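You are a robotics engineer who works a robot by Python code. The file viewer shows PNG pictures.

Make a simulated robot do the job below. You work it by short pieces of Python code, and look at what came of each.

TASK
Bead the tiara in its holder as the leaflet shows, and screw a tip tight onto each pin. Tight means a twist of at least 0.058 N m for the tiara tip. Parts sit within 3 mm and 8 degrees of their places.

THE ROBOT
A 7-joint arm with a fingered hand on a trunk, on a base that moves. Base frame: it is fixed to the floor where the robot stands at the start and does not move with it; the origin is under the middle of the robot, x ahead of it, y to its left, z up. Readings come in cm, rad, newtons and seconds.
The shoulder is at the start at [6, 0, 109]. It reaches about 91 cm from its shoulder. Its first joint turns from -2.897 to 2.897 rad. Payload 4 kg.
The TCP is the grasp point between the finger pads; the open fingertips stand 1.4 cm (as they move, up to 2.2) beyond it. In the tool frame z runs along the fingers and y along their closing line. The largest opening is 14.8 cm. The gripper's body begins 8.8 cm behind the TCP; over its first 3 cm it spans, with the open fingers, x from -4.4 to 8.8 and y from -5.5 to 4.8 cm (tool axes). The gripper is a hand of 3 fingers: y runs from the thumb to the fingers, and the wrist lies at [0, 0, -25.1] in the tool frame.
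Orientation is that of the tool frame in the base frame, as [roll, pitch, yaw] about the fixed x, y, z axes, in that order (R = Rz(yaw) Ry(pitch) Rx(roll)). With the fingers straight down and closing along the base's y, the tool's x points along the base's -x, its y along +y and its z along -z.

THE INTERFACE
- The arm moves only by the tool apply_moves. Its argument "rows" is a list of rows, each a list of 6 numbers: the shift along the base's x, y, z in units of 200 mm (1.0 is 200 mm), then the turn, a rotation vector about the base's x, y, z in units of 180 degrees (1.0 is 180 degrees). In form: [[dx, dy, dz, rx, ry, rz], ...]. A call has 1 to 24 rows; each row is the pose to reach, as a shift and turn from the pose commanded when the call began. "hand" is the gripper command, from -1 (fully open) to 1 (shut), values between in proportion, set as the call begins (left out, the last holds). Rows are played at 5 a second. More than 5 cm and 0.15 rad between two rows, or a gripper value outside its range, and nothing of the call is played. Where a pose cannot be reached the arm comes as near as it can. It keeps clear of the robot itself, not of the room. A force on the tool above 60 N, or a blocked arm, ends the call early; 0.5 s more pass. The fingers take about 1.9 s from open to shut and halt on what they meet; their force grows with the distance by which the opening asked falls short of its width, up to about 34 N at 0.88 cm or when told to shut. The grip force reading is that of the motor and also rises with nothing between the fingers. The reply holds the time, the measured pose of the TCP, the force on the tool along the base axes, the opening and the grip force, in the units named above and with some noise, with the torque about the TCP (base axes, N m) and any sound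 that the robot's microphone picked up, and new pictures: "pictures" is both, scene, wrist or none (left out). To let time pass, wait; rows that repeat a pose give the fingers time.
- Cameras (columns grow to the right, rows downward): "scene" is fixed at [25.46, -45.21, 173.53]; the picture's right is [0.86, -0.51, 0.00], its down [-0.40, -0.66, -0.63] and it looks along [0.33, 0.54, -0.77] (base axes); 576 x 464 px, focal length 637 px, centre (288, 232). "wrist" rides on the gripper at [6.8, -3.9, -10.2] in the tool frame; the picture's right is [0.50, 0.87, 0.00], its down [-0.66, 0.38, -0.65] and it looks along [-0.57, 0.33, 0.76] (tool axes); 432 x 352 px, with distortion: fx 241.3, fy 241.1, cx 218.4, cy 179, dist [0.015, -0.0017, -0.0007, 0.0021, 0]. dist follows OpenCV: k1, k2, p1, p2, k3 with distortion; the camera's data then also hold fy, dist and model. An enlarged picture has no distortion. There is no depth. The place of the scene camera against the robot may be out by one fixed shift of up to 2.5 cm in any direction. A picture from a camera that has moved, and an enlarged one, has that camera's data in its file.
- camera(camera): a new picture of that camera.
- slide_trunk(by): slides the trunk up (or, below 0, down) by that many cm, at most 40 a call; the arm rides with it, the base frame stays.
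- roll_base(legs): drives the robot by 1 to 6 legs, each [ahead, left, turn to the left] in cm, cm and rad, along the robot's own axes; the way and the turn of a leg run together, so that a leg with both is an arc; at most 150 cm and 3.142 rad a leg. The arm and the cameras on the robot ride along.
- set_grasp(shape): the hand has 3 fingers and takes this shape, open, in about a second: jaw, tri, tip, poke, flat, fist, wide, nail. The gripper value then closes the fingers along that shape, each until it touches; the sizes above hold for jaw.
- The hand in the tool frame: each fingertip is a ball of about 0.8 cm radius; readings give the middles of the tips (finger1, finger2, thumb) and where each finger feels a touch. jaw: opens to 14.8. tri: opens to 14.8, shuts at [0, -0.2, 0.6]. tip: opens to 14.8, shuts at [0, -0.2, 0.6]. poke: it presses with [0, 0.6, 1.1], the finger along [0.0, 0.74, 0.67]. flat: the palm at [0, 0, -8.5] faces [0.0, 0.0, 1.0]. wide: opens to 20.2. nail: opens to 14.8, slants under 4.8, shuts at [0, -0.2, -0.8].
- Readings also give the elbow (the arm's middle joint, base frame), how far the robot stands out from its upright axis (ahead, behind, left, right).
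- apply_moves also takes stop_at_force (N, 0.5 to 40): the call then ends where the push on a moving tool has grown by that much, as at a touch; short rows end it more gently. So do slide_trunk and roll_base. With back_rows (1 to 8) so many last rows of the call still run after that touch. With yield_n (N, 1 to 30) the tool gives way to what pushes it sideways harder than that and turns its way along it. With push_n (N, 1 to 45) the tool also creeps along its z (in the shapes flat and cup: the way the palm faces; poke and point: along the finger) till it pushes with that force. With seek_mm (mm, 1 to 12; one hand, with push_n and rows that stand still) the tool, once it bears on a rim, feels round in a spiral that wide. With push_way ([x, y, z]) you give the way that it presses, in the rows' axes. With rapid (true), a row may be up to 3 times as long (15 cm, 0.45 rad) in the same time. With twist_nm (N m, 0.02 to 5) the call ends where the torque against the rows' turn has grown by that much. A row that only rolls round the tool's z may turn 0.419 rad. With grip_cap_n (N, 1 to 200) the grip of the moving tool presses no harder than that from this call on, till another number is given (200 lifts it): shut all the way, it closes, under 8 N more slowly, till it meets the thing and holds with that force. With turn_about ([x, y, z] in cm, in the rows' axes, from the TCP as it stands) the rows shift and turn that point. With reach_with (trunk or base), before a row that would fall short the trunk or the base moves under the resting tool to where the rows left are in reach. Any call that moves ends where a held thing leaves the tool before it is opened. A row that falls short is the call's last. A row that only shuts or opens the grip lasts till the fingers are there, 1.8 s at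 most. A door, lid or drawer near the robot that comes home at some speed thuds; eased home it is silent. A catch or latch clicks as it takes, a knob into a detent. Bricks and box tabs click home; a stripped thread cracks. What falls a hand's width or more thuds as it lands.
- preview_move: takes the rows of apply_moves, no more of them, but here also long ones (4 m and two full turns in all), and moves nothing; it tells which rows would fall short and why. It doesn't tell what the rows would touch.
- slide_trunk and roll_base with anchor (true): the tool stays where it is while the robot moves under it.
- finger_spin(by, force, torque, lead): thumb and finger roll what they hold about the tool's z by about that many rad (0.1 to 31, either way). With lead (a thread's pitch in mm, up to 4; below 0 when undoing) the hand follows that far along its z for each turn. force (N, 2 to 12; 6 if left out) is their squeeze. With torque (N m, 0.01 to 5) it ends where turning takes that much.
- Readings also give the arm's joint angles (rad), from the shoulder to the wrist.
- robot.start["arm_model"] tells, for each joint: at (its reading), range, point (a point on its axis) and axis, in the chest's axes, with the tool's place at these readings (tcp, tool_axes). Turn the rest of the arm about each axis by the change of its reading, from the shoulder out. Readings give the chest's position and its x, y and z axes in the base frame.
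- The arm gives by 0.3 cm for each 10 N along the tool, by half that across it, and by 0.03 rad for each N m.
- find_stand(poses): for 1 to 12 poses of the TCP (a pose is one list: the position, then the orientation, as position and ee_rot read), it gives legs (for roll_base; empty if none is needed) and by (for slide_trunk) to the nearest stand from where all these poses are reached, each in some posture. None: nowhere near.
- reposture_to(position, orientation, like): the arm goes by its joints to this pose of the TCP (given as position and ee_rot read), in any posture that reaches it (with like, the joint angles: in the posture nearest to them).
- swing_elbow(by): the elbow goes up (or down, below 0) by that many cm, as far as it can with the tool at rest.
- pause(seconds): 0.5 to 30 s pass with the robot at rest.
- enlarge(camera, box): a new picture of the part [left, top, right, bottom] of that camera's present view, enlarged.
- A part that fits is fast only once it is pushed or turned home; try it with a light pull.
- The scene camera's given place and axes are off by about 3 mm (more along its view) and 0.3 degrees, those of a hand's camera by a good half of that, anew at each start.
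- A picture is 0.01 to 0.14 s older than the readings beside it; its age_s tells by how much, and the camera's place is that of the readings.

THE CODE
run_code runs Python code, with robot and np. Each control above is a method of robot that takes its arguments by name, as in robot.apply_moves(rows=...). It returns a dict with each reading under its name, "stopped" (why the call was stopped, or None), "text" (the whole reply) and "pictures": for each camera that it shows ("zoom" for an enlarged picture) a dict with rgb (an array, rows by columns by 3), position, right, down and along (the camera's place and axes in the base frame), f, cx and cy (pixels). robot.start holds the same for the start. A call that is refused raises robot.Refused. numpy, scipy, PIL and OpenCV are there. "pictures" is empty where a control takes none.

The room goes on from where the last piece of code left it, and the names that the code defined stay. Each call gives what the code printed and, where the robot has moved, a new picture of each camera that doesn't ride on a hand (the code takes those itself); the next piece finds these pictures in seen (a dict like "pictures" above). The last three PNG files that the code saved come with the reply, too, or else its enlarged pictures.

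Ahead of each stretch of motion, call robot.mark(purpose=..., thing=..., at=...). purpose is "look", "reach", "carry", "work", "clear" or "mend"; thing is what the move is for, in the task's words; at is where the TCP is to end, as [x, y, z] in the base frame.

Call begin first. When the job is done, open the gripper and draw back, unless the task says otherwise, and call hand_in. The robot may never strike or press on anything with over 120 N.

Request:
begin()

```text
The code runs in /workdir/runs/start0.
time: 0.0
position: [24.75, -27.71, 117.95]
ee_rot: [-3.141, 0.0, 3.141]
force: [0.3, 0.4, -0.7]
moment: [0.02, -0.02, -0.01]
opening: 14.79
grasp_force: 0.2
shape: jaw
fingertips: [[7.12, 4.17, 0.59], [-7.13, 4.03, 0.61], [0.04, -8.23, 0.62]]
joint angles: [-0.768, -0.611, -1.148, 1.758, -0.553, 1.649, -1.92]
elbow: [-4.53, -15.04, 137.34]
trunk travel left (down, up): [-52.5, 6.5]
robot x, y, heading: [0.03, 0.25, 0.004]
stands out: [33.0, 28.5, 31.7, 36.8]
chest position: [-0.06, 0.12, 109.01]
chest axes: [[1.0, 0.0, 0.0], [0.0, 1.0, 0.0], [0.0, 0.0, 1.0]]
at 0 s; pictures: scene
```

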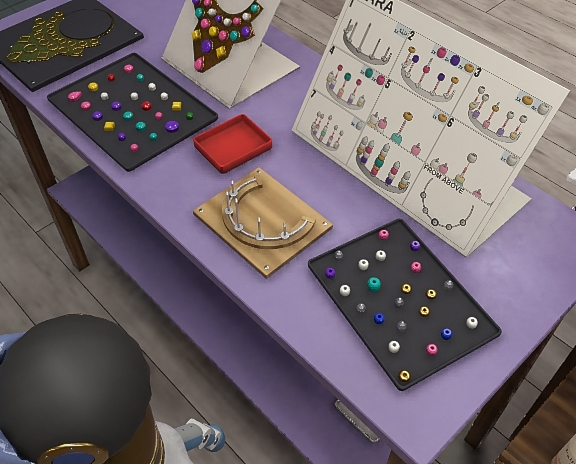

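```python
from PIL import Image
import cv2, json
print({k:(v if k not in('pictures','text') else None) for k,v in robot.start.items()})
def save(p,name):
    Image.fromarray(np.asarray(p['rgb']).astype(np.uint8)).save(name)
def zoom(cam,box,name):
    r=robot.enlarge(camera=cam,box=box)
    p=r['pictures']['zoom']
    save(p,name)
    print(name,p['rgb'].shape,{k:v for k,v in p.items() if k!='rgb'})
    return p
zl=zoom('scene',[290,0,576,260],'leaf.png')
zt=zoom('scene',[185,160,340,285],'tiara.png')
zb=zoom('scene',[300,210,510,400],'tray.png')
```

```text
{'stopped': None, 'text': None, 'time': 0.0, 'position': [24.75, -27.71, 117.95], 'ee_rot': [-3.141, 0.0, 3.141], 'force': [0.3, 0.4, -0.7], 'moment': [0.02, -0.02, -0.01], 'opening': 14.79, 'grasp_force': 0.2, 'shape': 'jaw', 'fingertips': [[7.12, 4.17, 0.59], [-7.13, 4.03, 0.61], [0.04, -8.23, 0.62]], 'joint angles': [-0.768, -0.611, -1.148, 1.758, -0.553, 1.649, -1.92], 'elbow': [-4.53, -15.04, 137.34], 'trunk travel left (down, up)': [-52.5, 6.5], 'robot x, y, heading': [0.03, 0.25, 0.004], 'stands out': [33.0, 28.5, 31.7, 36.8], 'chest position': [-0.06, 0.12, 109.01], 'chest axes': [[1.0, 0.0, 0.0], [0.0, 1.0, 0.0], [0.0, 0.0, 1.0]], 'pictures': None, 'arm_model': {'at': [-0.76882, -0.61069, -1.14895, 1.75702, -0.55257, 1.64951, -1.91986], 'range': [[-2.86234, 2.86234], [-1.46608, 2.05949], [-2.56563, 2.56563], [0.03491, 2.56563], [-2.86234, 2.86234], [-2.00713, 2.00713], [-3.00197, 3.00197]], 'point': [[6.0, 0.0, -16.17], [6.01, 0.0, 0.02], [1.84, -4.02, 8.29], [-4.67, -14.96, 28.45], [4.14, -20.21, 32.37], [24.73, -27.72, 34.11], [24.74, -27.72, 27.11]], 'axis': [[0.0, 0.0, -1.0], [-0.6953, 0.7187, 0.0], [-0.4121, -0.3987, 0.8193], [0.2526, 0.814, 0.5231], [0.9366, -0.3414, 0.079], [0.3425, 0.9395, -0.0001],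 [0.0003, -0.0003, -1.0]], 'slides': [False, False, False, False, False, False, False], 'tcp': [24.74, -27.72, 9.04], 'tool_axes': [[-1.0, 0.0005, -0.0003], [0.0005, 1.0, -0.0003], [0.0003, -0.0003, -1.0]]}}
leaf.png (464, 576, 3) {'position': array([ 25.46, -45.21, 173.53]), 'right': array([ 0.8578, -0.5139,  0.    ]), 'down': array([-0.3973, -0.6633, -0.6342]), 'along': array([ 0.3259,  0.5441, -0.7732]), 'f': 1137.5, 'cx': 62.0, 'cy': 414.0, 'age_s': 0.048}
tiara.png (464, 576, 3) {'position': array([ 25.46, -45.21, 173.53]), 'right': array([ 0.8578, -0.5139,  0.    ]), 'down': array([-0.3973, -0.6633, -0.6342]), 'along': array([ 0.3259,  0.5441, -0.7732]), 'f': 2366.1, 'cx': 382.7, 'cy': 267.3, 'age_s': 0.048}
tray.png (464, 576, 3) {'position': array([ 25.46, -45.21, 173.53]), 'right': array([ 0.8578, -0.5139,  0.    ]), 'down': array([-0.3973, -0.6633, -0.6342]), 'along': array([ 0.3259,  0.5441, -0.7732]), 'f': 1556.6, 'cx': 2.3, 'cy': 53.7, 'age_s': 0.048}
at 0 s; pictures: leaf.png, tiara.png, tray.png
```

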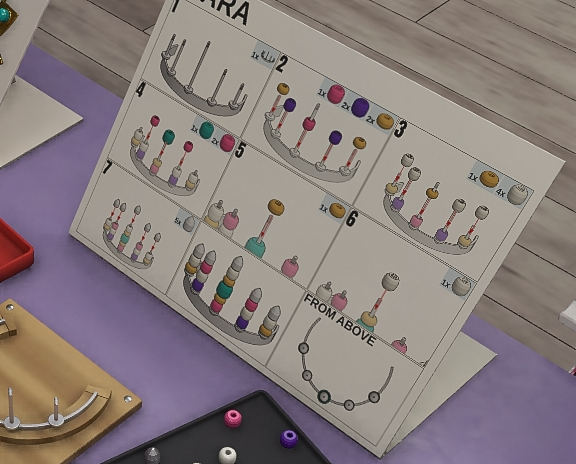

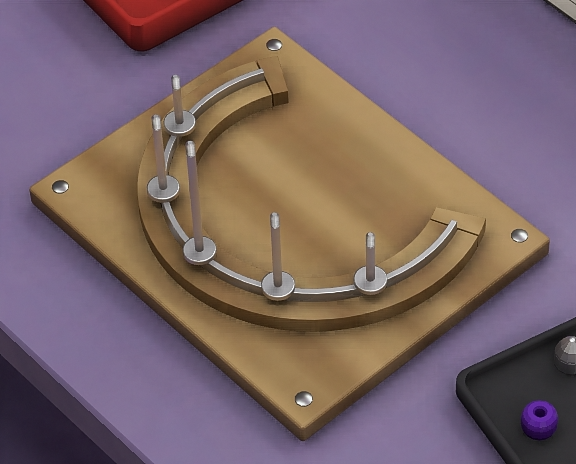

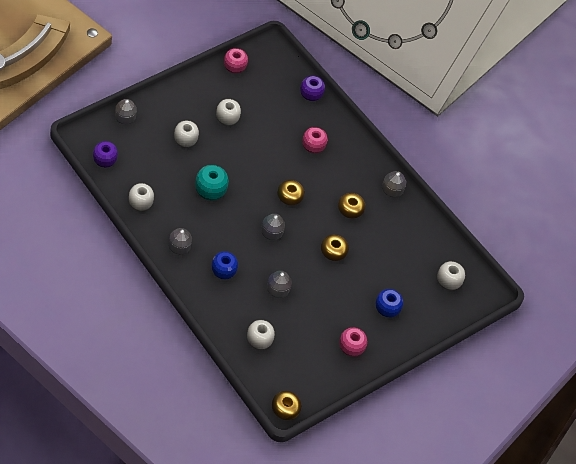

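```python
z1=zoom('scene',[395,25,491,102],'l2.png')
z2=zoom('scene',[465,60,561,137],'l3.png')
z3=zoom('scene',[315,40,411,117],'l4.png')
```

```text
l2.png (464, 576, 3) {'position': array([ 25.46, -45.21, 173.53]), 'right': array([ 0.8578, -0.5139,  0.    ]), 'down': array([-0.3973, -0.6633, -0.6342]), 'along': array([ 0.3259,  0.5441, -0.7732]), 'f': 3824.5, 'cx': -642.0, 'cy': 1243.0, 'age_s': 0.048}
l3.png (464, 576, 3) {'position': array([ 25.46, -45.21, 173.53]), 'right': array([ 0.8578, -0.5139,  0.    ]), 'down': array([-0.3973, -0.6633, -0.6342]), 'along': array([ 0.3259,  0.5441, -0.7732]), 'f': 3824.5, 'cx': -1062.0, 'cy': 1033.0, 'age_s': 0.048}
l4.png (464, 576, 3) {'position': array([ 25.46, -45.21, 173.53]), 'right': array([ 0.8578, -0.5139,  0.    ]), 'down': array([-0.3973, -0.6633, -0.6342]), 'along': array([ 0.3259,  0.5441, -0.7732]), 'f': 3824.5, 'cx': -162.0, 'cy': 1153.0, 'age_s': 0.048}
at 0 s; pictures: l2.png, l3.png, l4.png
```

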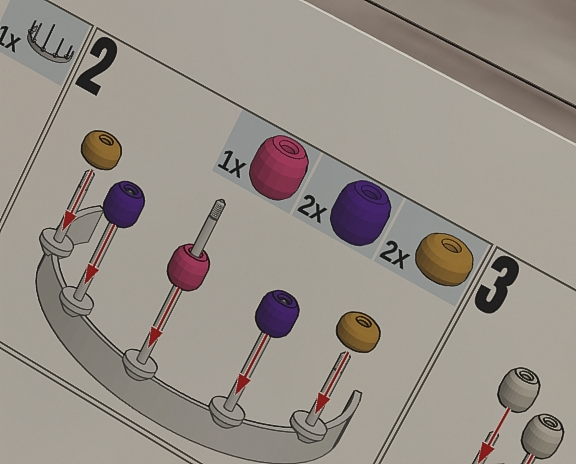

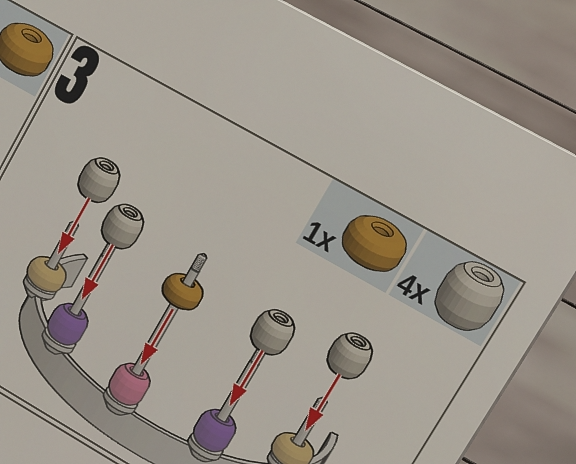

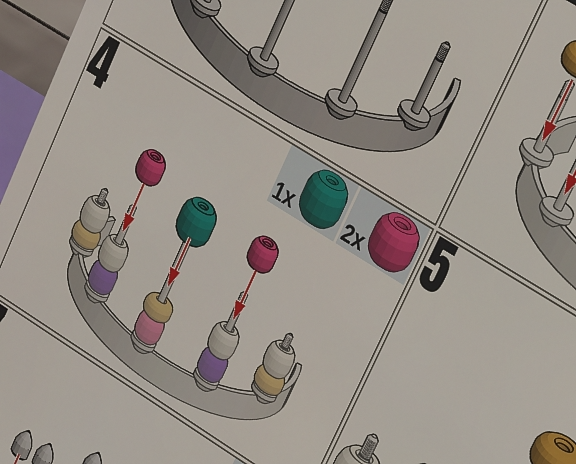

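```python
z1=zoom('scene',[360,75,456,152],'l5.png')
z2=zoom('scene',[420,115,516,192],'l6.png')
z3=zoom('scene',[335,125,431,202],'l8.png')
```

```text
l5.png (464, 576, 3) {'position': array([ 25.46, -45.21, 173.53]), 'right': array([ 0.8578, -0.5139,  0.    ]), 'down': array([-0.3973, -0.6633, -0.6342]), 'along': array([ 0.3259,  0.5441, -0.7732]), 'f': 3824.5, 'cx': -432.0, 'cy': 943.0, 'age_s': 0.048}
l6.png (464, 576, 3) {'position': array([ 25.46, -45.21, 173.53]), 'right': array([ 0.8578, -0.5139,  0.    ]), 'down': array([-0.3973, -0.6633, -0.6342]), 'along': array([ 0.3259,  0.5441, -0.7732]), 'f': 3824.5, 'cx': -792.0, 'cy': 703.0, 'age_s': 0.048}
l8.png (464, 576, 3) {'position': array([ 25.46, -45.21, 173.53]), 'right': array([ 0.8578, -0.5139,  0.    ]), 'down': array([-0.3973, -0.6633, -0.6342]), 'along': array([ 0.3259,  0.5441, -0.7732]), 'f': 3824.5, 'cx': -282.0, 'cy': 643.0, 'age_s': 0.048}
at 0 s; pictures: l5.png, l6.png, l8.png
```

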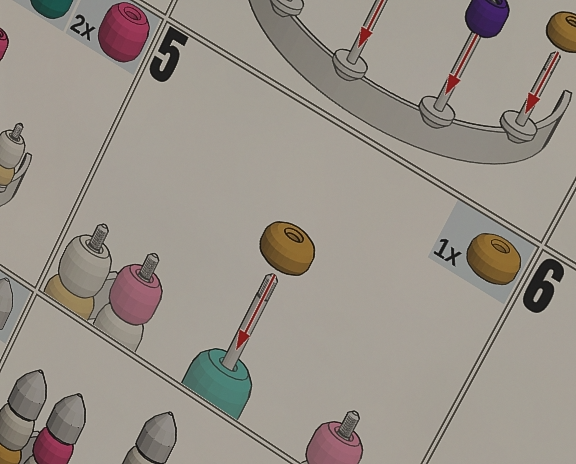

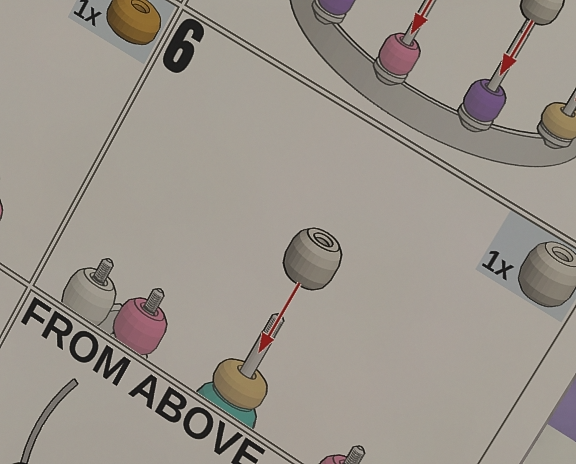

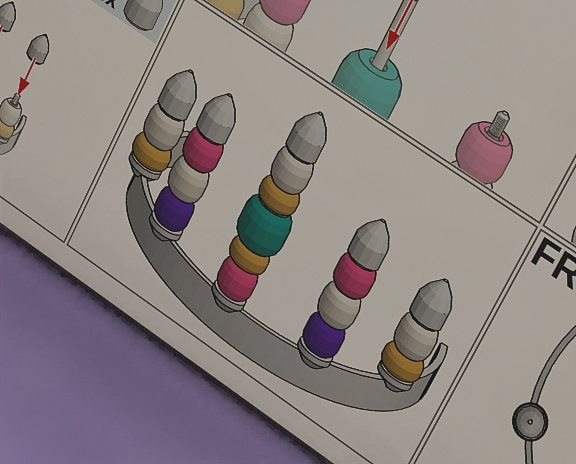

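```python
z1=zoom('scene',[325,0,421,77],'l1.png')
z2=zoom('scene',[285,85,381,162],'l7.png')
z3=zoom('scene',[400,160,496,237],'l9.png')
```

```text
l1.png (464, 576, 3) {'position': array([ 25.46, -45.21, 173.53]), 'right': array([ 0.8578, -0.5139,  0.    ]), 'down': array([-0.3973, -0.6633, -0.6342]), 'along': array([ 0.3259,  0.5441, -0.7732]), 'f': 3824.5, 'cx': -222.0, 'cy': 1392.0, 'age_s': 0.048}
l7.png (464, 576, 3) {'position': array([ 25.46, -45.21, 173.53]), 'right': array([ 0.8578, -0.5139,  0.    ]), 'down': array([-0.3973, -0.6633, -0.6342]), 'along': array([ 0.3259,  0.5441, -0.7732]), 'f': 3824.5, 'cx': 18.0, 'cy': 883.0, 'age_s': 0.048}
l9.png (464, 576, 3) {'position': array([ 25.46, -45.21, 173.53]), 'right': array([ 0.8578, -0.5139,  0.    ]), 'down': array([-0.3973, -0.6633, -0.6342]), 'along': array([ 0.3259,  0.5441, -0.7732]), 'f': 3824.5, 'cx': -672.0, 'cy': 433.0, 'age_s': 0.048}
at 0 s; pictures: l1.png, l7.png, l9.png
```

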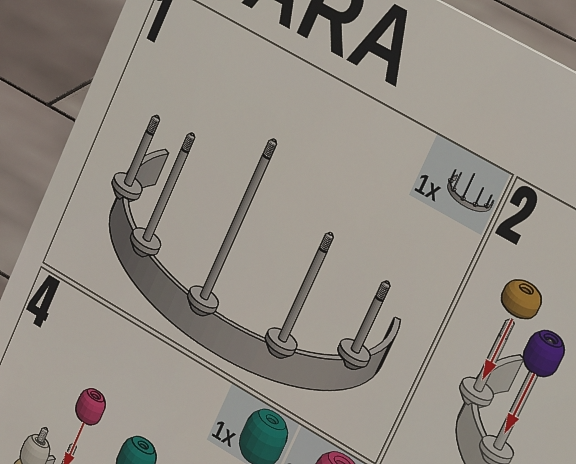

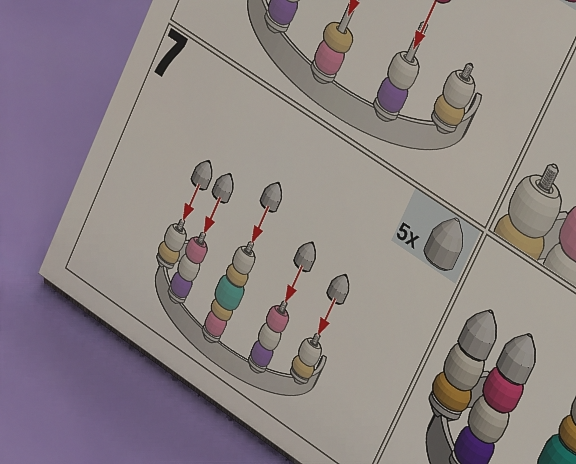

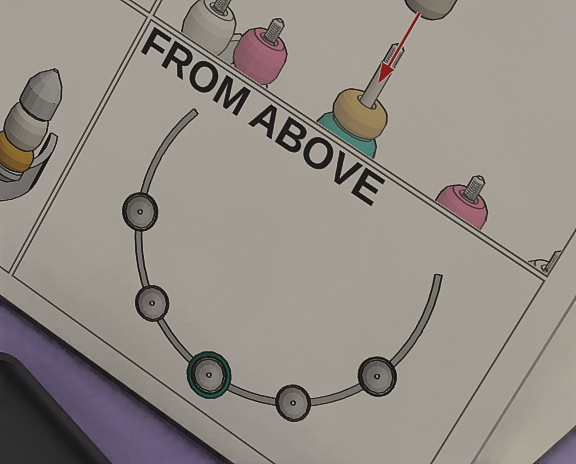

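```python
r=robot.camera(camera='wrist')
w0=r['pictures']['wrist']
print({k:v for k,v in w0.items() if k!='rgb'})
print(r['text'])
Image.fromarray(w0['rgb']).resize((1296,1056),Image.LANCZOS).save('w0.png')
s0=robot.start['pictures']['scene']
print({k:v for k,v in s0.items() if k!='rgb'})
```

```text
{'position': array([ 17.95, -31.45, 128.21]), 'right': array([-4.998e-01,  8.661e-01,  6.000e-04]), 'down': array([0.6561, 0.3782, 0.6531]), 'along': array([ 0.5654,  0.3268, -0.7573]), 'f': 241.3, 'cx': 218.4, 'cy': 179.0, 'fy': 241.1, 'dist': array([ 0.015 , -0.0017, -0.0007,  0.0021,  0.    ]), 'model': 'radial', 'age_s': 0.036}
taken
{'position': array([ 25.46, -45.21, 173.53]), 'right': array([ 0.8578, -0.5139,  0.    ]), 'down': array([-0.3973, -0.6633, -0.6342]), 'along': array([ 0.3259,  0.5441, -0.7732]), 'f': 637.4, 'cx': 288.0, 'cy': 232.0, 'age_s': 0.048}
at 0 s; pictures: w0.png
```

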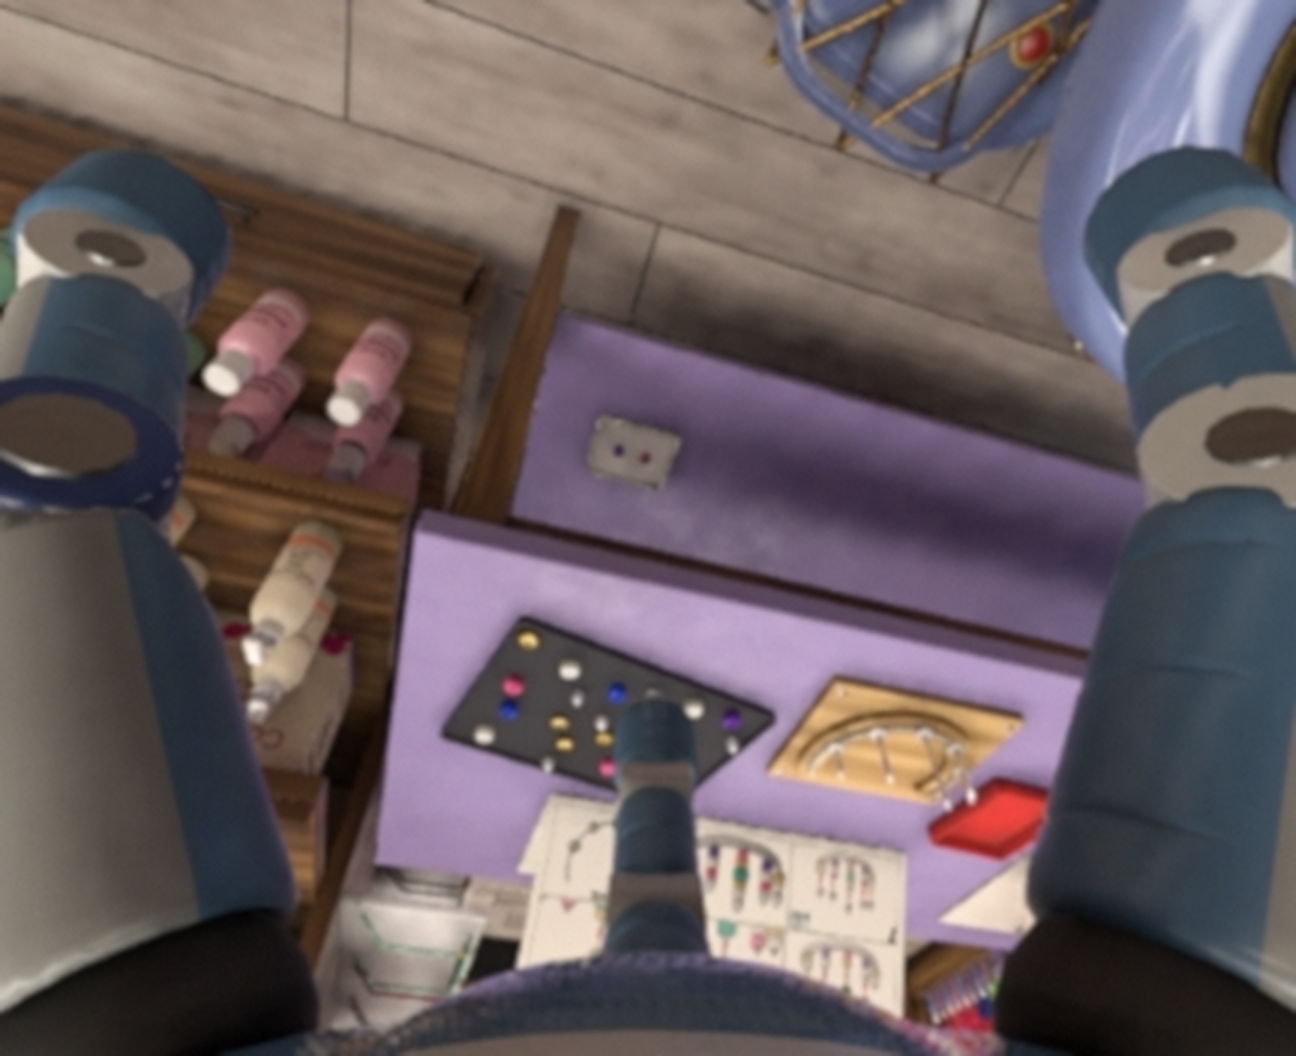

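```python
wa=zoom('wrist',[140,190,270,290],'wa.png')
wb=zoom('wrist',[250,205,350,285],'wb.png')
```

```text
wa.png (349, 432, 3) {'position': array([ 17.95, -31.45, 128.21]), 'right': array([-4.998e-01,  8.661e-01,  6.000e-04]), 'down': array([0.6561, 0.3782, 0.6531]), 'along': array([ 0.5654,  0.3268, -0.7573]), 'f': 802.1, 'cx': 260.7, 'cy': -28.1, 'age_s': 0.036}
wb.png (349, 432, 3) {'position': array([ 17.95, -31.45, 128.21]), 'right': array([-4.998e-01,  8.661e-01,  6.000e-04]), 'down': array([0.6561, 0.3782, 0.6531]), 'along': array([ 0.5654,  0.3268, -0.7573]), 'f': 1050.6, 'cx': -136.8, 'cy': -112.1, 'age_s': 0.036}
at 0 s; pictures: wa.png, wb.png
```

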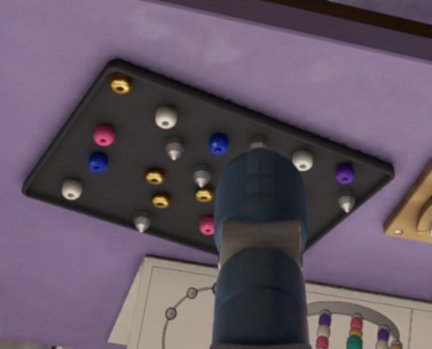

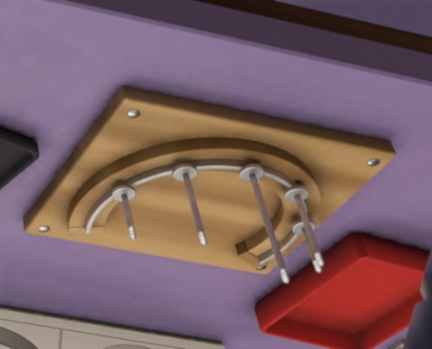

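```python
def ray(p,u,v):
    x=(u-p['cx'])/p['f']; y=(v-p['cy'])/p.get('fy',p['f'])
    if 'dist' in p and p['dist'] is not None:
        K=np.array([[p['f'],0,p['cx']],[0,p['fy'],p['cy']],[0,0,1.]])
        x,y=cv2.undistortPoints(np.array([[[u,v]]],float),K,np.array(p['dist']))[0,0]
    d=x*np.array(p['right'])+y*np.array(p['down'])+np.array(p['along'])
    return np.array(p['position'],float),d/np.linalg.norm(d)
def tri(rays):
    A=np.zeros((3,3));b=np.zeros(3)
    for o,d in rays:
        M=np.eye(3)-np.outer(d,d);A+=M;b+=M@o
    X=np.linalg.solve(A,b)
    return X,[np.linalg.norm(np.cross(X-o,d)) for o,d in rays]
def proj(p,X):
    d=np.array(X,float)-p['position']
    z=d@p['along']
    return np.array([p['cx']+p['f']*(d@p['right'])/z,p['cy']+p.get('fy',p['f'])*(d@p['down'])/z])
def onz(p,u,v,z):
    o,d=ray(p,u,v);return o+d*(z-o[2])/d[2]
pairs=[(zb,(287,404),wa,(120,85)),(zb,(261,334),wa,(165,117)),(zb,(354,341),wa,(104,135)),(zb,(390,302),wa,(98,162)),(zb,(451,275),wa,(71,189)),(zb,(225,264),wa,(218,143)),(zb,(105,153),wa,(345,173)),(zb,(141,196),wa,(302,160)),
(zt,(304,398),wb,(133,113)),(zt,(60,186),wb,(373,161)),(zt,(519,236),wb,(43,228)),(zt,(370,234),wb,(133,237)),(zt,(274,214),wb,(202,243)),(zt,(190,142),wb,(286,281)),(zt,(370,279),wb,(123,192)),(zt,(278,286),wb,(185,173)),(zt,(199,250),wb,(251,172))]
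for a,pa,b,pb in pairs:
    X,e=tri([ray(a,*pa),ray(b,*pb)]);print(X.round(2),np.round(e,2))
```

```text
[ 61.59 -17.84  89.35] [0.27 0.27]
[ 63.   -13.45  89.56] [0.32 0.32]
[ 67.67 -16.56  89.29] [0.26 0.26]
[ 71.4  -15.54  89.11] [0.27 0.27]
[ 75.85 -16.08  89.25] [0.3 0.3]
[64.26 -8.2  89.17] [0.38 0.38]
[62.62  2.87 89.08] [0.45 0.45]
[62.59 -1.36 89.36] [0.44 0.44]
[54.41  9.02 89.16] [0.52 0.52]
[50.97 26.21 88.62] [0.6 0.6]
[67.64 12.06 89.03] [0.51 0.51]
[59.83 12.39 93.64] [0.53 0.53]
[56.14 14.17 95.4 ] [0.6 0.6]
[54.18 17.97 97.63] [0.57 0.57]
[59.8  12.35 90.52] [0.54 0.54]
[55.97 14.   90.77] [0.51 0.51]
[54.06 17.85 90.5 ] [0.57 0.57]
at 0 s; pictures: none, as the robot has not moved
```

```python
for n,uv in dict(edgeA=(60,120),edgeB=(420,462),edgeC=(230,279),leafL=(292,131),leafR=(468,254),).items():
    print(n,onz(s0,*uv,88).round(1))
for n,uv in dict(corner=(416/3,530/3),e2=(1080/3,678/3)).items(): print(n,onz(w0,*uv,88).round(1))
tray_px=dict(pink1=(236,60),purple1=(313,87),tip1=(126,108),white1=(229,111),white2=(187,133),pink2=(315,139),purple2=(105,153),teal=(212,181),white3=(141,196),gold1=(291,191),gold2=(352,204),tip2=(395,182),tip3=(274,225),tip4=(180,239),gold3=(335,247),blue1=(225,264),tip5=(280,282),white4=(451,275),blue2=(390,302),white5=(261,334),pink3=(354,341),gold4=(287,404))
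for n,uv in tray_px.items(): print(n,onz(zb,*uv,89.2).round(1))
from scipy.spatial.transform import Rotation as Rot
def Rdown(yaw):  # yaw: turn about base z from the start orientation
    return Rot.from_euler('z',yaw)*Rot.from_euler('xyz',[np.pi,0,np.pi])
e=list(Rdown(np.radians(-87)).as_euler('xyz'))
print(e)
poses=[[76,-16,90]+e,[78,-3,90]+e,[54,18,102]+e,[61,-18,90]+e,[58,26,95]+e,[77,-10,100]+e]
print(robot.find_stand(poses=poses)['text'])
```

```text
edgeA [36.9 63.9 88. ]
edgeB [ 56.2 -28.3  88. ]
edgeC [48.3 11.3 88. ]
leafL [75.6 36.9 88. ]
leafR [85.1 -4.8 88. ]
corner [ 56.1 -29.5  88. ]
e2 [43.6 26.2 88. ]
pink1 [74.7  5.3 89.2]
purple1 [77.8  0.6 89.2]
tip1 [65.8  5.7 89.2]
white1 [71.6  1.9 89.2]
white2 [68.1  1.8 89.2]
pink2 [75.2 -3.  89.2]
purple2 [62.5  3.3 89.2]
teal [67.3 -2.2 89.2]
white3 [62.6 -0.8 89.2]
gold1 [71.2 -5.5 89.2]
gold2 [74.  -8.4 89.2]
tip2 [77.5 -8.5 89.2]
tip3 [68.7 -7.1 89.2]
tip4 [62.9 -4.8 89.2]
gold3 [ 71.  -10.4  89.2]
blue1 [64.2 -7.8 89.2]
tip5 [ 66.4 -10.6  89.2]
white4 [ 75.9 -15.7  89.2]
blue2 [ 71.4 -15.3  89.2]
white5 [ 63.2 -13.   89.2]
pink3 [ 67.7 -16.3  89.2]
gold4 [ 61.7 -17.5  89.2]
[np.float64(3.141592653589793), np.float64(0.0), np.float64(1.6231562043547267)]
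legs: [[22.5, 0.0, 0.0]]
by: 0.0
at 0 s; pictures: scene
```

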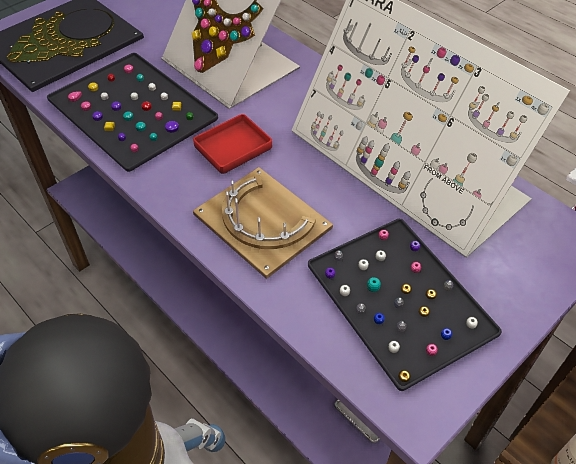

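```python
for x in (58,60,62,64,66,68,70):
    for y in (0,-15):
        print(x,y,robot.find_stand(poses=[[x,y,90]+e])['text'].replace('\n',' '))
z=zoom('wrist',[230,0,432,165],'base.png')
z=zoom('scene',[0,150,400,464],'shelf.png')
```

```text
58 0 legs: [] by: 0.0
58 -15 legs: [[0.0, -7.5, 0.0]] by: 0.0
60 0 legs: [[7.5, 0.0, 0.0]] by: 0.0
60 -15 legs: [[7.5, 0.0, 0.0]] by: 0.0
62 0 legs: [[7.5, 0.0, 0.0]] by: 0.0
62 -15 legs: [[7.5, 0.0, 0.0]] by: 0.0
64 0 legs: [[7.5, 0.0, 0.0]] by: 0.0
64 -15 legs: [[7.5, 0.0, 0.0]] by: 0.0
66 0 legs: [[7.5, 0.0, 0.0]] by: 0.0
66 -15 legs: [[7.5, -7.5, 0.0]] by: 0.0
68 0 legs: [[15.0, 0.0, 0.0]] by: 0.0
68 -15 legs: [[15.0, 0.0, 0.0]] by: 0.0
70 0 legs: [[15.0, 0.0, 0.0]] by: 0.0
70 -15 legs: [[15.0, 0.0, 0.0]] by: 0.0
base.png (349, 432, 3) {'position': array([ 17.95, -31.45, 128.21]), 'right': array([-4.998e-01,  8.661e-01,  6.000e-04]), 'down': array([0.6561, 0.3782, 0.6531]), 'along': array([ 0.5654,  0.3268, -0.7573]), 'f': 515.0, 'cx': -20.4, 'cy': 378.5, 'age_s': 0.036}
shelf.png (464, 576, 3) {'position': array([ 25.46, -45.21, 173.53]), 'right': array([ 0.8578, -0.5139,  0.    ]), 'down': array([-0.3973, -0.6633, -0.6342]), 'along': array([ 0.3259,  0.5441, -0.7732]), 'f': 917.9, 'cx': 414.7, 'cy': 129.9, 'age_s': 0.048}
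at 0 s; pictures: scene, base.png, shelf.png
```

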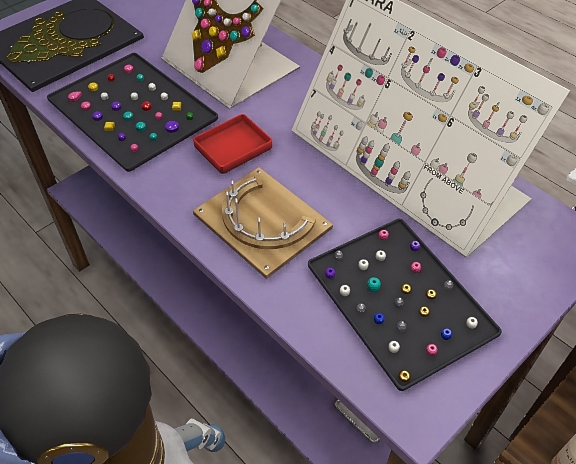

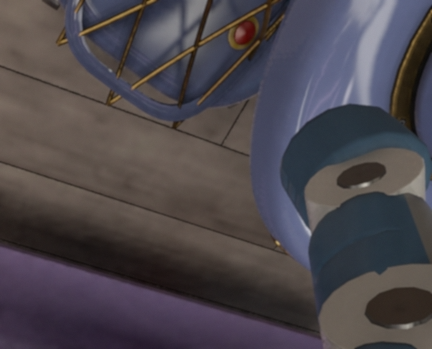

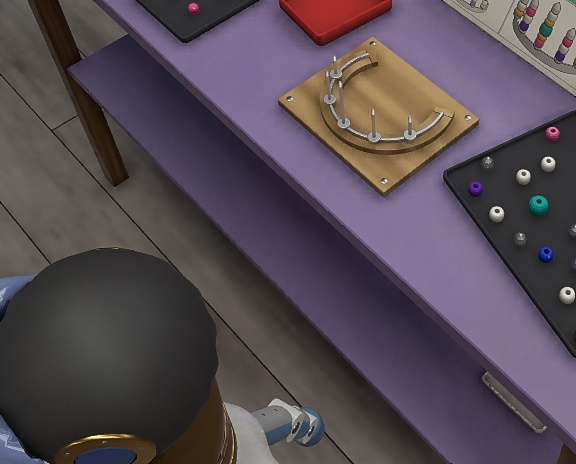

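```python
for zz in (0,10,20,30): print(zz,onz(w0,935/3,170/3,zz).round(1),onz(w0,1040/3,125/3,zz).round(1),onz(w0,800/3,90/3,zz).round(1),'| shelf',onz(w0,562/3,312/3,zz).round(1),onz(w0,1140/3,480/3,zz).round(1),onz(s0,48,186,zz).round(1),'leg',onz(w0,568/3,207/3,zz).round(1),onz(s0,82,270,zz).round(1))
P0=np.array(robot.start['position'])
for x in (60,63,66,69,72):
    d=(np.array([x,-8,90])-P0)/20
    print(x,robot.preview_move(rows=[list(d)+[0,0,-87/180]])['text'])
```

```text
0 [23.2 23.8  0. ] [10.4 33.3  0. ] [25.1 -2.   0. ] | shelf [ 74.8 -18.4   0. ] [ 47.  106.9   0. ] [ 33.  142.2   0. ] leg [ 57.8 -25.3   0. ] [30.8 98.3  0. ]
10 [22.8 19.5 10. ] [11.  28.3 10. ] [24.5 -4.3 10. ] | shelf [ 70.4 -19.4  10. ] [44.8 96.1 10. ] [ 32.6 131.4  10. ] leg [ 54.7 -25.8  10. ] [30.5 90.  10. ]
20 [22.3 15.2 20. ] [11.6 23.2 20. ] [24.  -6.6 20. ] | shelf [ 66.  -20.4  20. ] [42.5 85.3 20. ] [ 32.1 120.6  20. ] leg [ 51.6 -26.3  20. ] [30.2 81.7 20. ]
30 [21.9 10.9 30. ] [12.2 18.2 30. ] [23.4 -8.9 30. ] | shelf [ 61.5 -21.4  30. ] [40.2 74.5 30. ] [ 31.7 109.8  30. ] leg [ 48.4 -26.7  30. ] [29.9 73.5 30. ]
60 every row is in reach
fingertips at the last pose, as now bent (base frame): [[63.7, -0.7, 89.5], [64.4, -14.9, 89.5], [51.8, -8.4, 89.5]]
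63 every row is in reach
fingertips at the last pose, as now bent (base frame): [[66.7, -0.7, 89.5], [67.4, -14.9, 89.5], [54.8, -8.4, 89.5]]
66 every row is in reach
fingertips at the last pose, as now bent (base frame): [[69.7, -0.7, 89.5], [70.4, -14.9, 89.5], [57.8, -8.4, 89.5]]
69 every row is in reach
fingertips at the last pose, as now bent (base frame): [[72.7, -0.7, 89.5], [73.4, -14.9, 89.5], [60.8, -8.4, 89.5]]
72 would fall short: row 1 (row 1: joint 1 at its end (1 is at the shoulder); short by 0.6 cm and 0.017 rad; the last pose is in reach with the trunk moved by 5.0 cm; with reach_with the robot looks for a place from which the rows are in reach)
fingertips at the last pose, as now bent (base frame): [[75.7, -0.7, 89.5], [76.4, -14.9, 89.5], [63.8, -8.4, 89.5]]
at 0 s; pictures: scene
```

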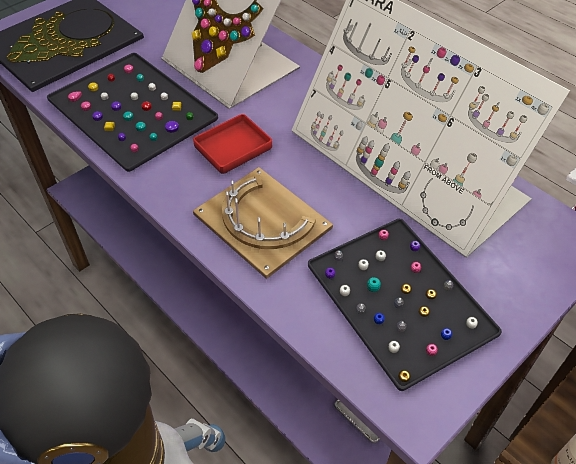

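```python
robot.mark(purpose='reach',thing='beads on the tray',at=[40.8,-30.7,118])
r=robot.set_grasp(shape='tip'); print(r['text'])
r=robot.roll_base(legs=[[16,-3,0]]); print(r['text'])
r=robot.camera(camera='wrist'); w1=r['pictures']['wrist']
print({k:v for k,v in w1.items() if k!='rgb'})
Image.fromarray(w1['rgb']).resize((864,704),Image.LANCZOS).save('w1.png')
```

```text
time: 0.9
position: [24.75, -27.71, 117.95]
ee_rot: [-3.141, 0.0, 3.141]
force: [-0.6, 0.3, 0.2]
moment: [-0.02, 0.01, -0.02]
opening: 14.79
grasp_force: 0.1
shape: tip
fingertips: [[7.12, 4.17, 0.59], [-7.13, 4.03, 0.61], [0.04, -8.23, 0.62]]
joint angles: [-0.77, -0.611, -1.148, 1.758, -0.553, 1.649, -1.92]
elbow: [-4.53, -15.04, 137.34]
trunk travel left (down, up): [-52.5, 6.5]
robot x, y, heading: [0.03, 0.25, 0.004]
stands out: [33.0, 28.5, 31.7, 36.8]
chest position: [-0.05, 0.12, 109.01]
chest axes: [[1.0, 0.0, 0.0], [0.0, 1.0, 0.0], [0.0, 0.0, 1.0]]
time: 2.8
position: [40.71, -30.82, 117.97]
ee_rot: [-3.141, 0.0, 3.141]
force: [0.5, -0.2, -0.3]
moment: [0.02, 0.02, 0.01]
opening: 14.79
grasp_force: 0.1
shape: tip
fingertips: [[7.12, 4.17, 0.59], [-7.13, 4.03, 0.61], [0.04, -8.23, 0.62]]
joint angles: [-0.768, -0.611, -1.148, 1.758, -0.553, 1.649, -1.92]
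elbow: [11.17, -17.8, 137.32]
trunk travel left (down, up): [-52.5, 6.5]
robot x, y, heading: [15.39, -3.11, 0.0]
stands out: [33.0, 31.1, 31.7, 36.8]
chest position: [15.96, -3.01, 108.98]
chest axes: [[1.0, -0.0001, -0.0003], [0.0001, 1.0, 0.0002], [0.0003, -0.0002, 1.0]]
{'position': array([ 33.86, -34.58, 128.18]), 'right': array([-5.002e-01,  8.659e-01,  1.000e-04]), 'down': array([0.655 , 0.3784, 0.6541]), 'along': array([ 0.5664,  0.3273, -0.7564]), 'f': 241.3, 'cx': 218.4, 'cy': 179.0, 'fy': 241.1, 'dist': array([ 0.015 , -0.0017, -0.0007,  0.0021,  0.    ]), 'model': 'radial', 'age_s': 0.047}
at 3 s; pictures: scene, w1.png
```

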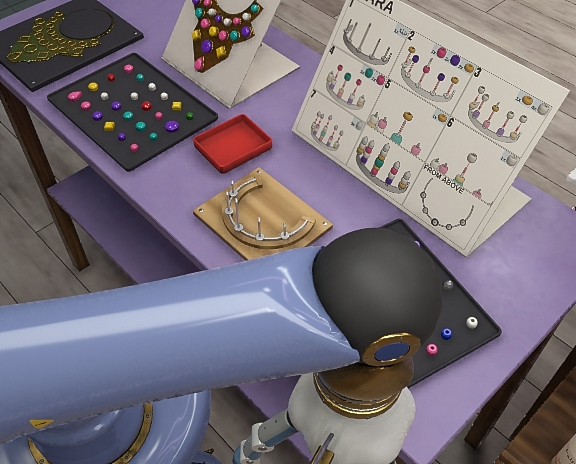

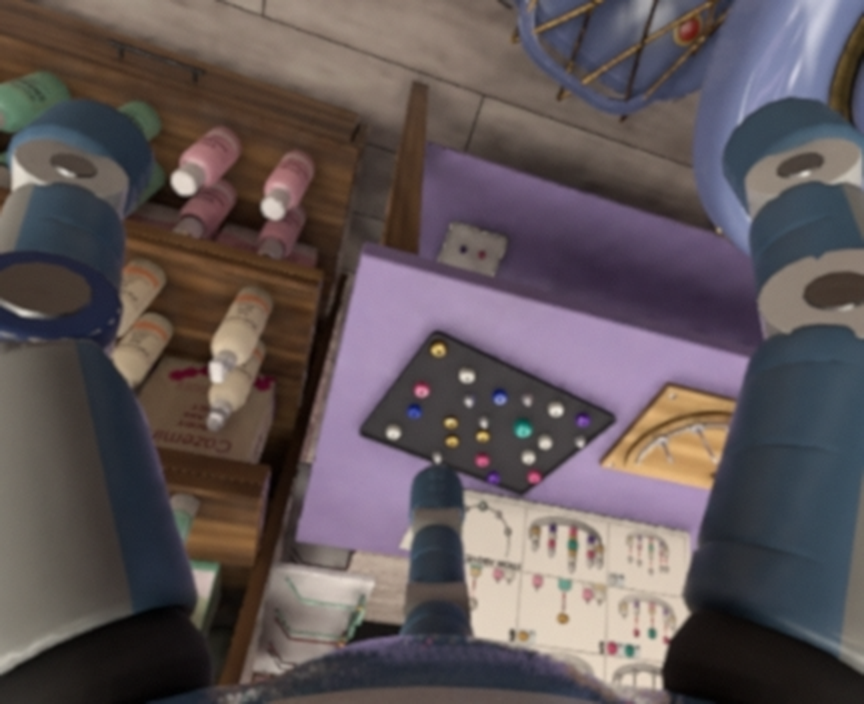

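```python
def big(p,name,s=2):
    im=Image.fromarray(np.asarray(p['rgb']).astype(np.uint8))
    im.resize((im.width*s,im.height*s),Image.BICUBIC).save(name)
def zoomq(cam,box):
    return robot.enlarge(camera=cam,box=[int(round(b)) for b in box])['pictures']['zoom']
wc=zoomq('wrist',[185,160,305,255]); big(wc,'wc.png')
wd=zoomq('wrist',[295,183,367,241]); big(wd,'wd.png')
st=zoomq('scene',[205,170,301,247]); big(st,'st.png')
```

```text
at 3 s; pictures: wc.png, wd.png, st.png
```

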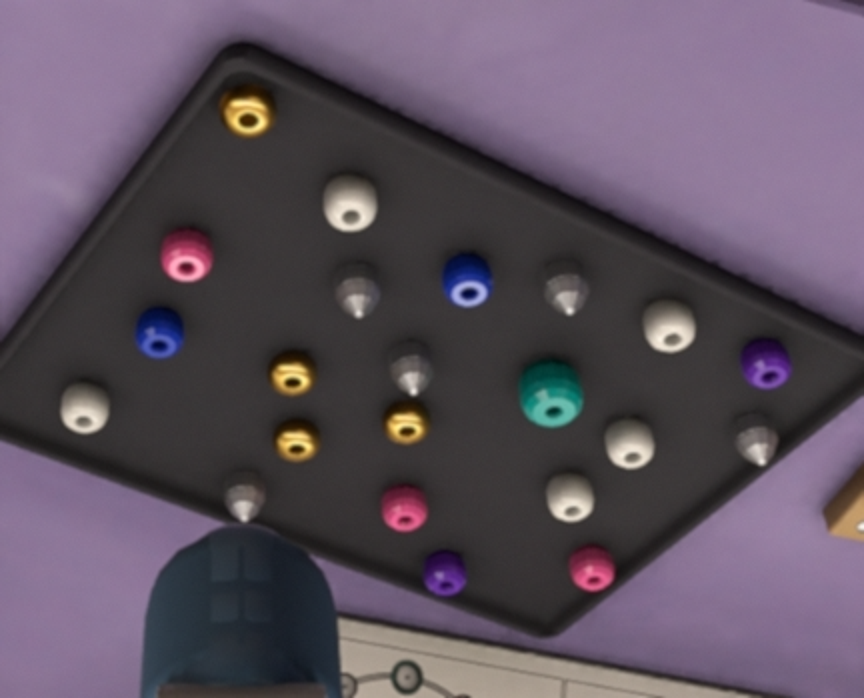

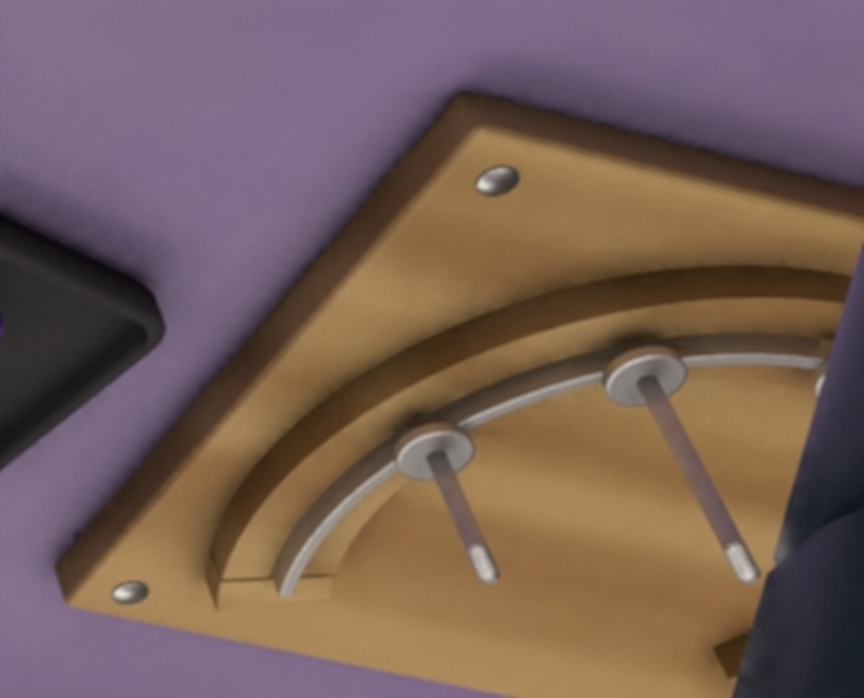

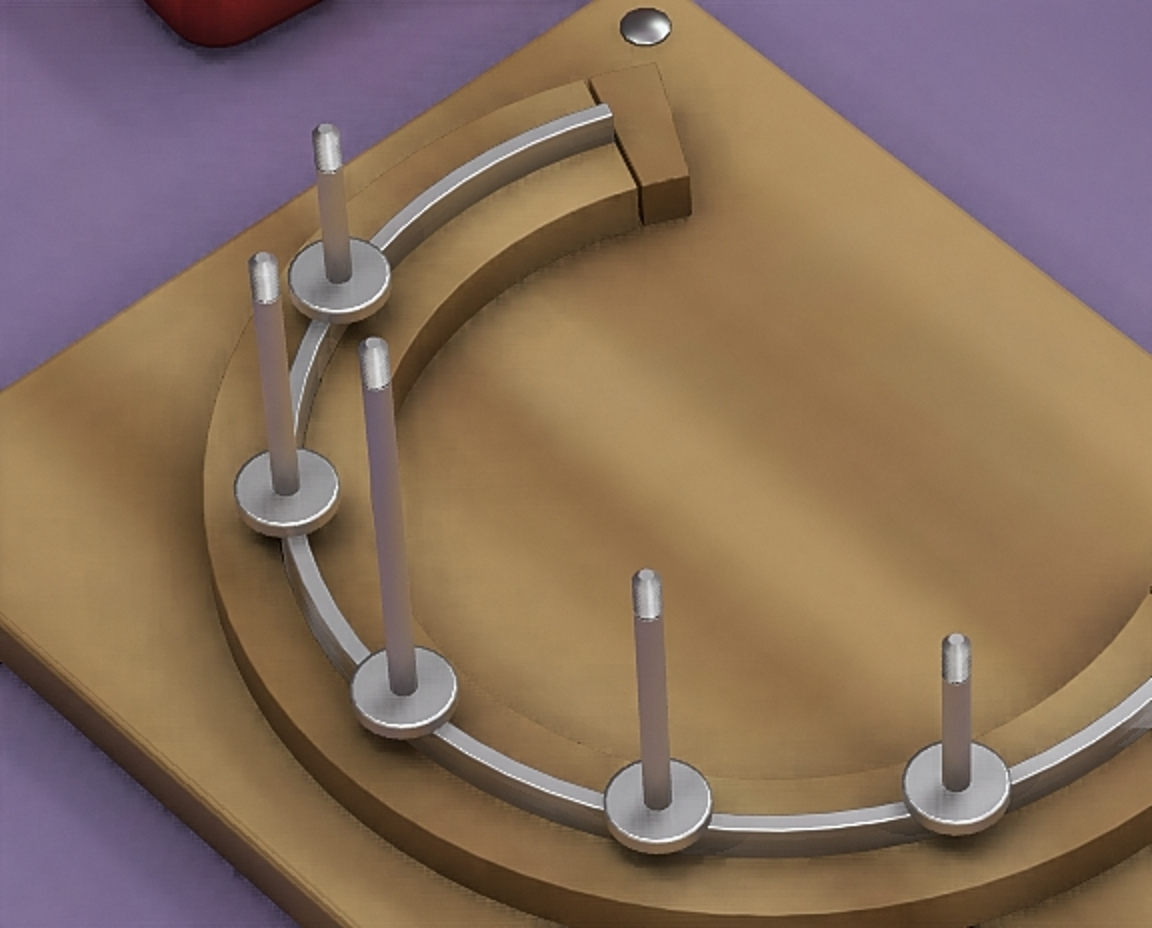

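```python
from scipy import ndimage as ndi
from scipy.optimize import least_squares
def blob(p,uv,rad,thr=None):
    im=np.asarray(p['rgb']).astype(np.float32); S=4
    R=int(rad*1.7)+2; u,v=int(uv[0]),int(uv[1])
    x0,y0=max(u-R,0),max(v-R,0)
    c=im[y0:v+R,x0:u+R]
    c=cv2.resize(c,None,fx=S,fy=S,interpolation=cv2.INTER_CUBIC)
    yy,xx=np.mgrid[:c.shape[0],:c.shape[1]]
    rr=np.hypot((xx+.5)/S+x0-uv[0],(yy+.5)/S+y0-uv[1])
    bg=np.median(c[(rr>rad*1.25)&(rr<rad*1.6)],axis=0)
    d=np.linalg.norm(c-bg,axis=2)
    t=thr or max(22,0.33*np.median(d[rr<rad*.8]))
    m=(d>t)&(rr<rad*1.35)&(c.max(2)>bg.max()*0.95)
    m=ndi.binary_opening(m,iterations=2)
    l,n=ndi.label(m)
    k=np.argmax([((l==i+1)&(rr<rad)).sum() for i in range(n)])+1
    pts=np.argwhere(l==k)[:,::-1].astype(np.int32)
    h=cv2.convexHull(pts); M=cv2.moments(h)
    return np.array([(M['m10']/M['m00']+.5)/S+x0,(M['m01']/M['m00']+.5)/S+y0]),np.sqrt(M['m00']/np.pi)/S
obs=[] # (pic, kind, name, uv, sigma)
wc_px=dict(gold4=(248,111),white5=(350,202),pink3=(187,254),blue2=(159,332),white4=(85,407),blue1=(467,279),white3=(669,325),purple2=(766,363),teal=(551,393),gold3=(292,373),gold2=(296,440),gold1=(406,424),white2=(630,443),white1=(570,497),pink2=(404,508),purple1=(444,573),pink1=(592,568))
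wa_px=dict(gold4=(120,85),white5=(165,117),pink3=(104,135),blue2=(98,162),white4=(71,189),blue1=(218,143),purple2=(345,173),gold3=(155,177),gold2=(161,201))
for n,uv in tray_px.items():
    if n.startswith('tip'): continue
    c,r_=blob(zb,uv,17 if n=='teal' else 13); obs.append((zb,'s',n,c,0.6)); 
    c2,r2=blob(wc,np.array(wc_px[n])/2,16 if n=='teal' else 13); obs.append((wc,'w',n,c2,0.6))
    print(n,c.round(1),round(r_,1),c2.round(1),round(r2,1))
for n,uv in wa_px.items():
    c,r_=blob(wa,uv,10.5); obs.append((wa,'w',n,c,0.6))
for n,uv in dict(T1=(326,129),T2=(262,257),T3=(373,342),T4=(647,575),T5=(956,638),B1=(339,275),B2=(286,487),B3=(403,688),B4=(658,801),B5=(957,783)).items(): obs.append((st,'s',n,np.array(uv)/2,0.6))
for n,uv in dict(T5=(491,579),T4=(751,578),B5=(435,455),B4=(646,379),S1=(497,181),S3=(130,592)).items(): obs.append((wd,'w',n,np.array(uv)/2,1.0))
for n,uv in dict(S1=(304,398.5),S2=(60,186.5),S3=(519.5,236)).items(): obs.append((zt,'s',n,np.array(uv),1.0))
for n,uv in dict(S1=(133,113.5),S2=(373.5,161.5),S3=(43.5,228.5),T5=(133.5,238),T4=(203,243.5),T3=(286.5,281.5),B5=(123.5,192.5),B4=(185,173.5),B3=(251.5,173)).items(): obs.append((wb,'w',n,np.array(uv),1.2))
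def corr(p,kind,c):
    B=np.array([p['right'],p['down'],p['along']],float).T
    U,_,Vt=np.linalg.svd(B);B=U@Vt
    q=dict(p)
    if kind=='s': t=c[0:3]; rv=c[3:6]; q['position']=np.array(p['position'])+t
    else: t=c[6:9]; rv=c[9:12]; q['position']=np.array(p['position'])+B@t
    B=B@Rot.from_rotvec(np.radians(rv)).as_matrix()
    q['right'],q['down'],q['along']=B.T
    return q
def bundle(obs,extra=None,verbose=True):
    names=sorted({o[2] for o in obs})
    X0=[]
    for n in names:
        rs=[ray(o[0],*o[3]) for o in obs if o[2]==n]
        if len(rs)>1: X0.append(tri(rs)[0])
        else: o,d=rs[0]; X0.append(o+d*(92-o[2])/d[2])
    pics={id(o[0]):(o[0],o[1]) for o in obs}
    def res(x):
        c=x[:12];P=dict(zip(names,x[12:].reshape(-1,3)))
        q={k:corr(p,kd,c) for k,(p,kd) in pics.items()}
        r=[(proj(q[id(o[0])],P[o[2]])-o[3])/o[4] for o in obs]
        r+=[c[0:3]/1.5,c[3:6]/0.3,c[6:9]/0.18,c[9:12]/0.18]
        r+=[np.array(extra(P,c))]
        return np.concatenate(r)
    s=least_squares(res,np.r_[np.zeros(12),np.ravel(X0)],loss='soft_l1',f_scale=2)
    cov=np.linalg.inv(s.jac.T@s.jac)
    if verbose: print('cal',s.x[:12].round(2),'sd',np.sqrt(np.diag(cov))[:12].round(2),'rms',np.sqrt(np.mean(s.fun**2)).round(2))
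    return s.x[:12],dict(zip(names,s.x[12:].reshape(-1,3))),s
def extra(P,c):
    r=[]
    for i in range(1,6):
        r+=list((P[f'T{i}'][:2]-P[f'B{i}'][:2])/0.03)
        r.append((P[f'B{i}'][2]-P['B3'][2])/0.02)
    r.append((P['T1'][2]-P['T5'][2])/0.02);r.append((P['T2'][2]-P['T4'][2])/0.02)
    for g in ('white','pink','gold','purple'):
        ns=[n for n in P if n.startswith(g)]
        for n in ns[1:]: r.append((P[n][2]-P[ns[0]][2])/0.04)
    return r
cal,PT,sol=bundle(obs,extra)
for n in PT: print(n,PT[n].round(2))
```

```text
pink1 [236.7  59.3] 11.4 [296.  285.5] 11.0
purple1 [312.8  87.7] 12.2 [222.5 288. ] 11.1
white1 [229.4 110.3] 11.7 [285.2 250.9] 11.3
white2 [187.1 132.1] 11.9 [315.2 224.2] 11.5
pink2 [315.7 138.7] 11.9 [202.2 255.7] 11.2
purple2 [105.7 153.3] 12.4 [383.1 183.8] 12.4
teal [212.2 181.6] 16.7 [275.5 198.7] 16.0
white3 [141.9 195.3] 12.3 [335.  165.5] 12.1
gold1 [292.2 191. ] 10.5 [203.1 213.4] 9.8
gold2 [352.7 203.7] 10.6 [148.4 222.3] 9.8
gold3 [335.9 245.6] 10.4 [146.  188.9] 9.8
blue1 [225.1 264.6] 13.4 [233.5 141.8] 13.0
white4 [452.3 274.2] 13.1 [ 42.  206.1] 11.7
blue2 [389.8 302.6] 13.8 [ 79.5 168. ] 12.6
white5 [261.7 333. ] 13.3 [175.1 104.1] 12.9
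pink3 [354.3 340.1] 13.1 [ 93.1 130. ] 12.4
gold4 [287.6 403.7] 11.2 [123.8  58.2] 10.8
cal [ 0.91  0.15 -1.07 -0.13  0.18 -0.14  0.    0.   -0.02 -0.11 -0.13  0.07] sd [0.3  0.32 0.29 0.21 0.15 0.11 0.18 0.18 0.18 0.13 0.14 0.09] rms 0.28
B1 [57.31 24.53 90.64]
B2 [54.75 21.3  90.64]
B3 [54.43 17.18 90.64]
B4 [56.48 13.61 90.64]
B5 [60.18 11.79 90.64]
S1 [54.91  8.62 89.03]
S2 [51.2  25.13 89.  ]
S3 [68.03 11.57 89.03]
T1 [57.31 24.52 93.71]
T2 [54.75 21.31 95.42]
T3 [54.43 17.17 97.78]
T4 [56.48 13.61 95.42]
T5 [60.18 11.81 93.71]
blue1 [64.84 -8.49 89.09]
blue2 [ 71.92 -15.84  89.08]
gold1 [72.05 -6.04 88.71]
gold2 [74.79 -8.83 88.72]
gold3 [ 71.86 -10.78  88.72]
gold4 [ 62.55 -17.91  88.71]
pink1 [75.31  4.5  89.02]
pink2 [75.78 -3.67 89.02]
pink3 [ 68.44 -16.74  89.02]
purple1 [78.2  -0.25 89.15]
purple2 [63.1   2.4  89.16]
teal [67.64 -3.17 89.45]
white1 [72.18  1.1  89.17]
white2 [68.69  1.08 89.17]
white3 [63.27 -1.56 89.17]
white4 [ 76.5  -16.3   89.16]
white5 [ 63.87 -13.53  89.17]
at 3 s; pictures: none, as the robot has not moved
```

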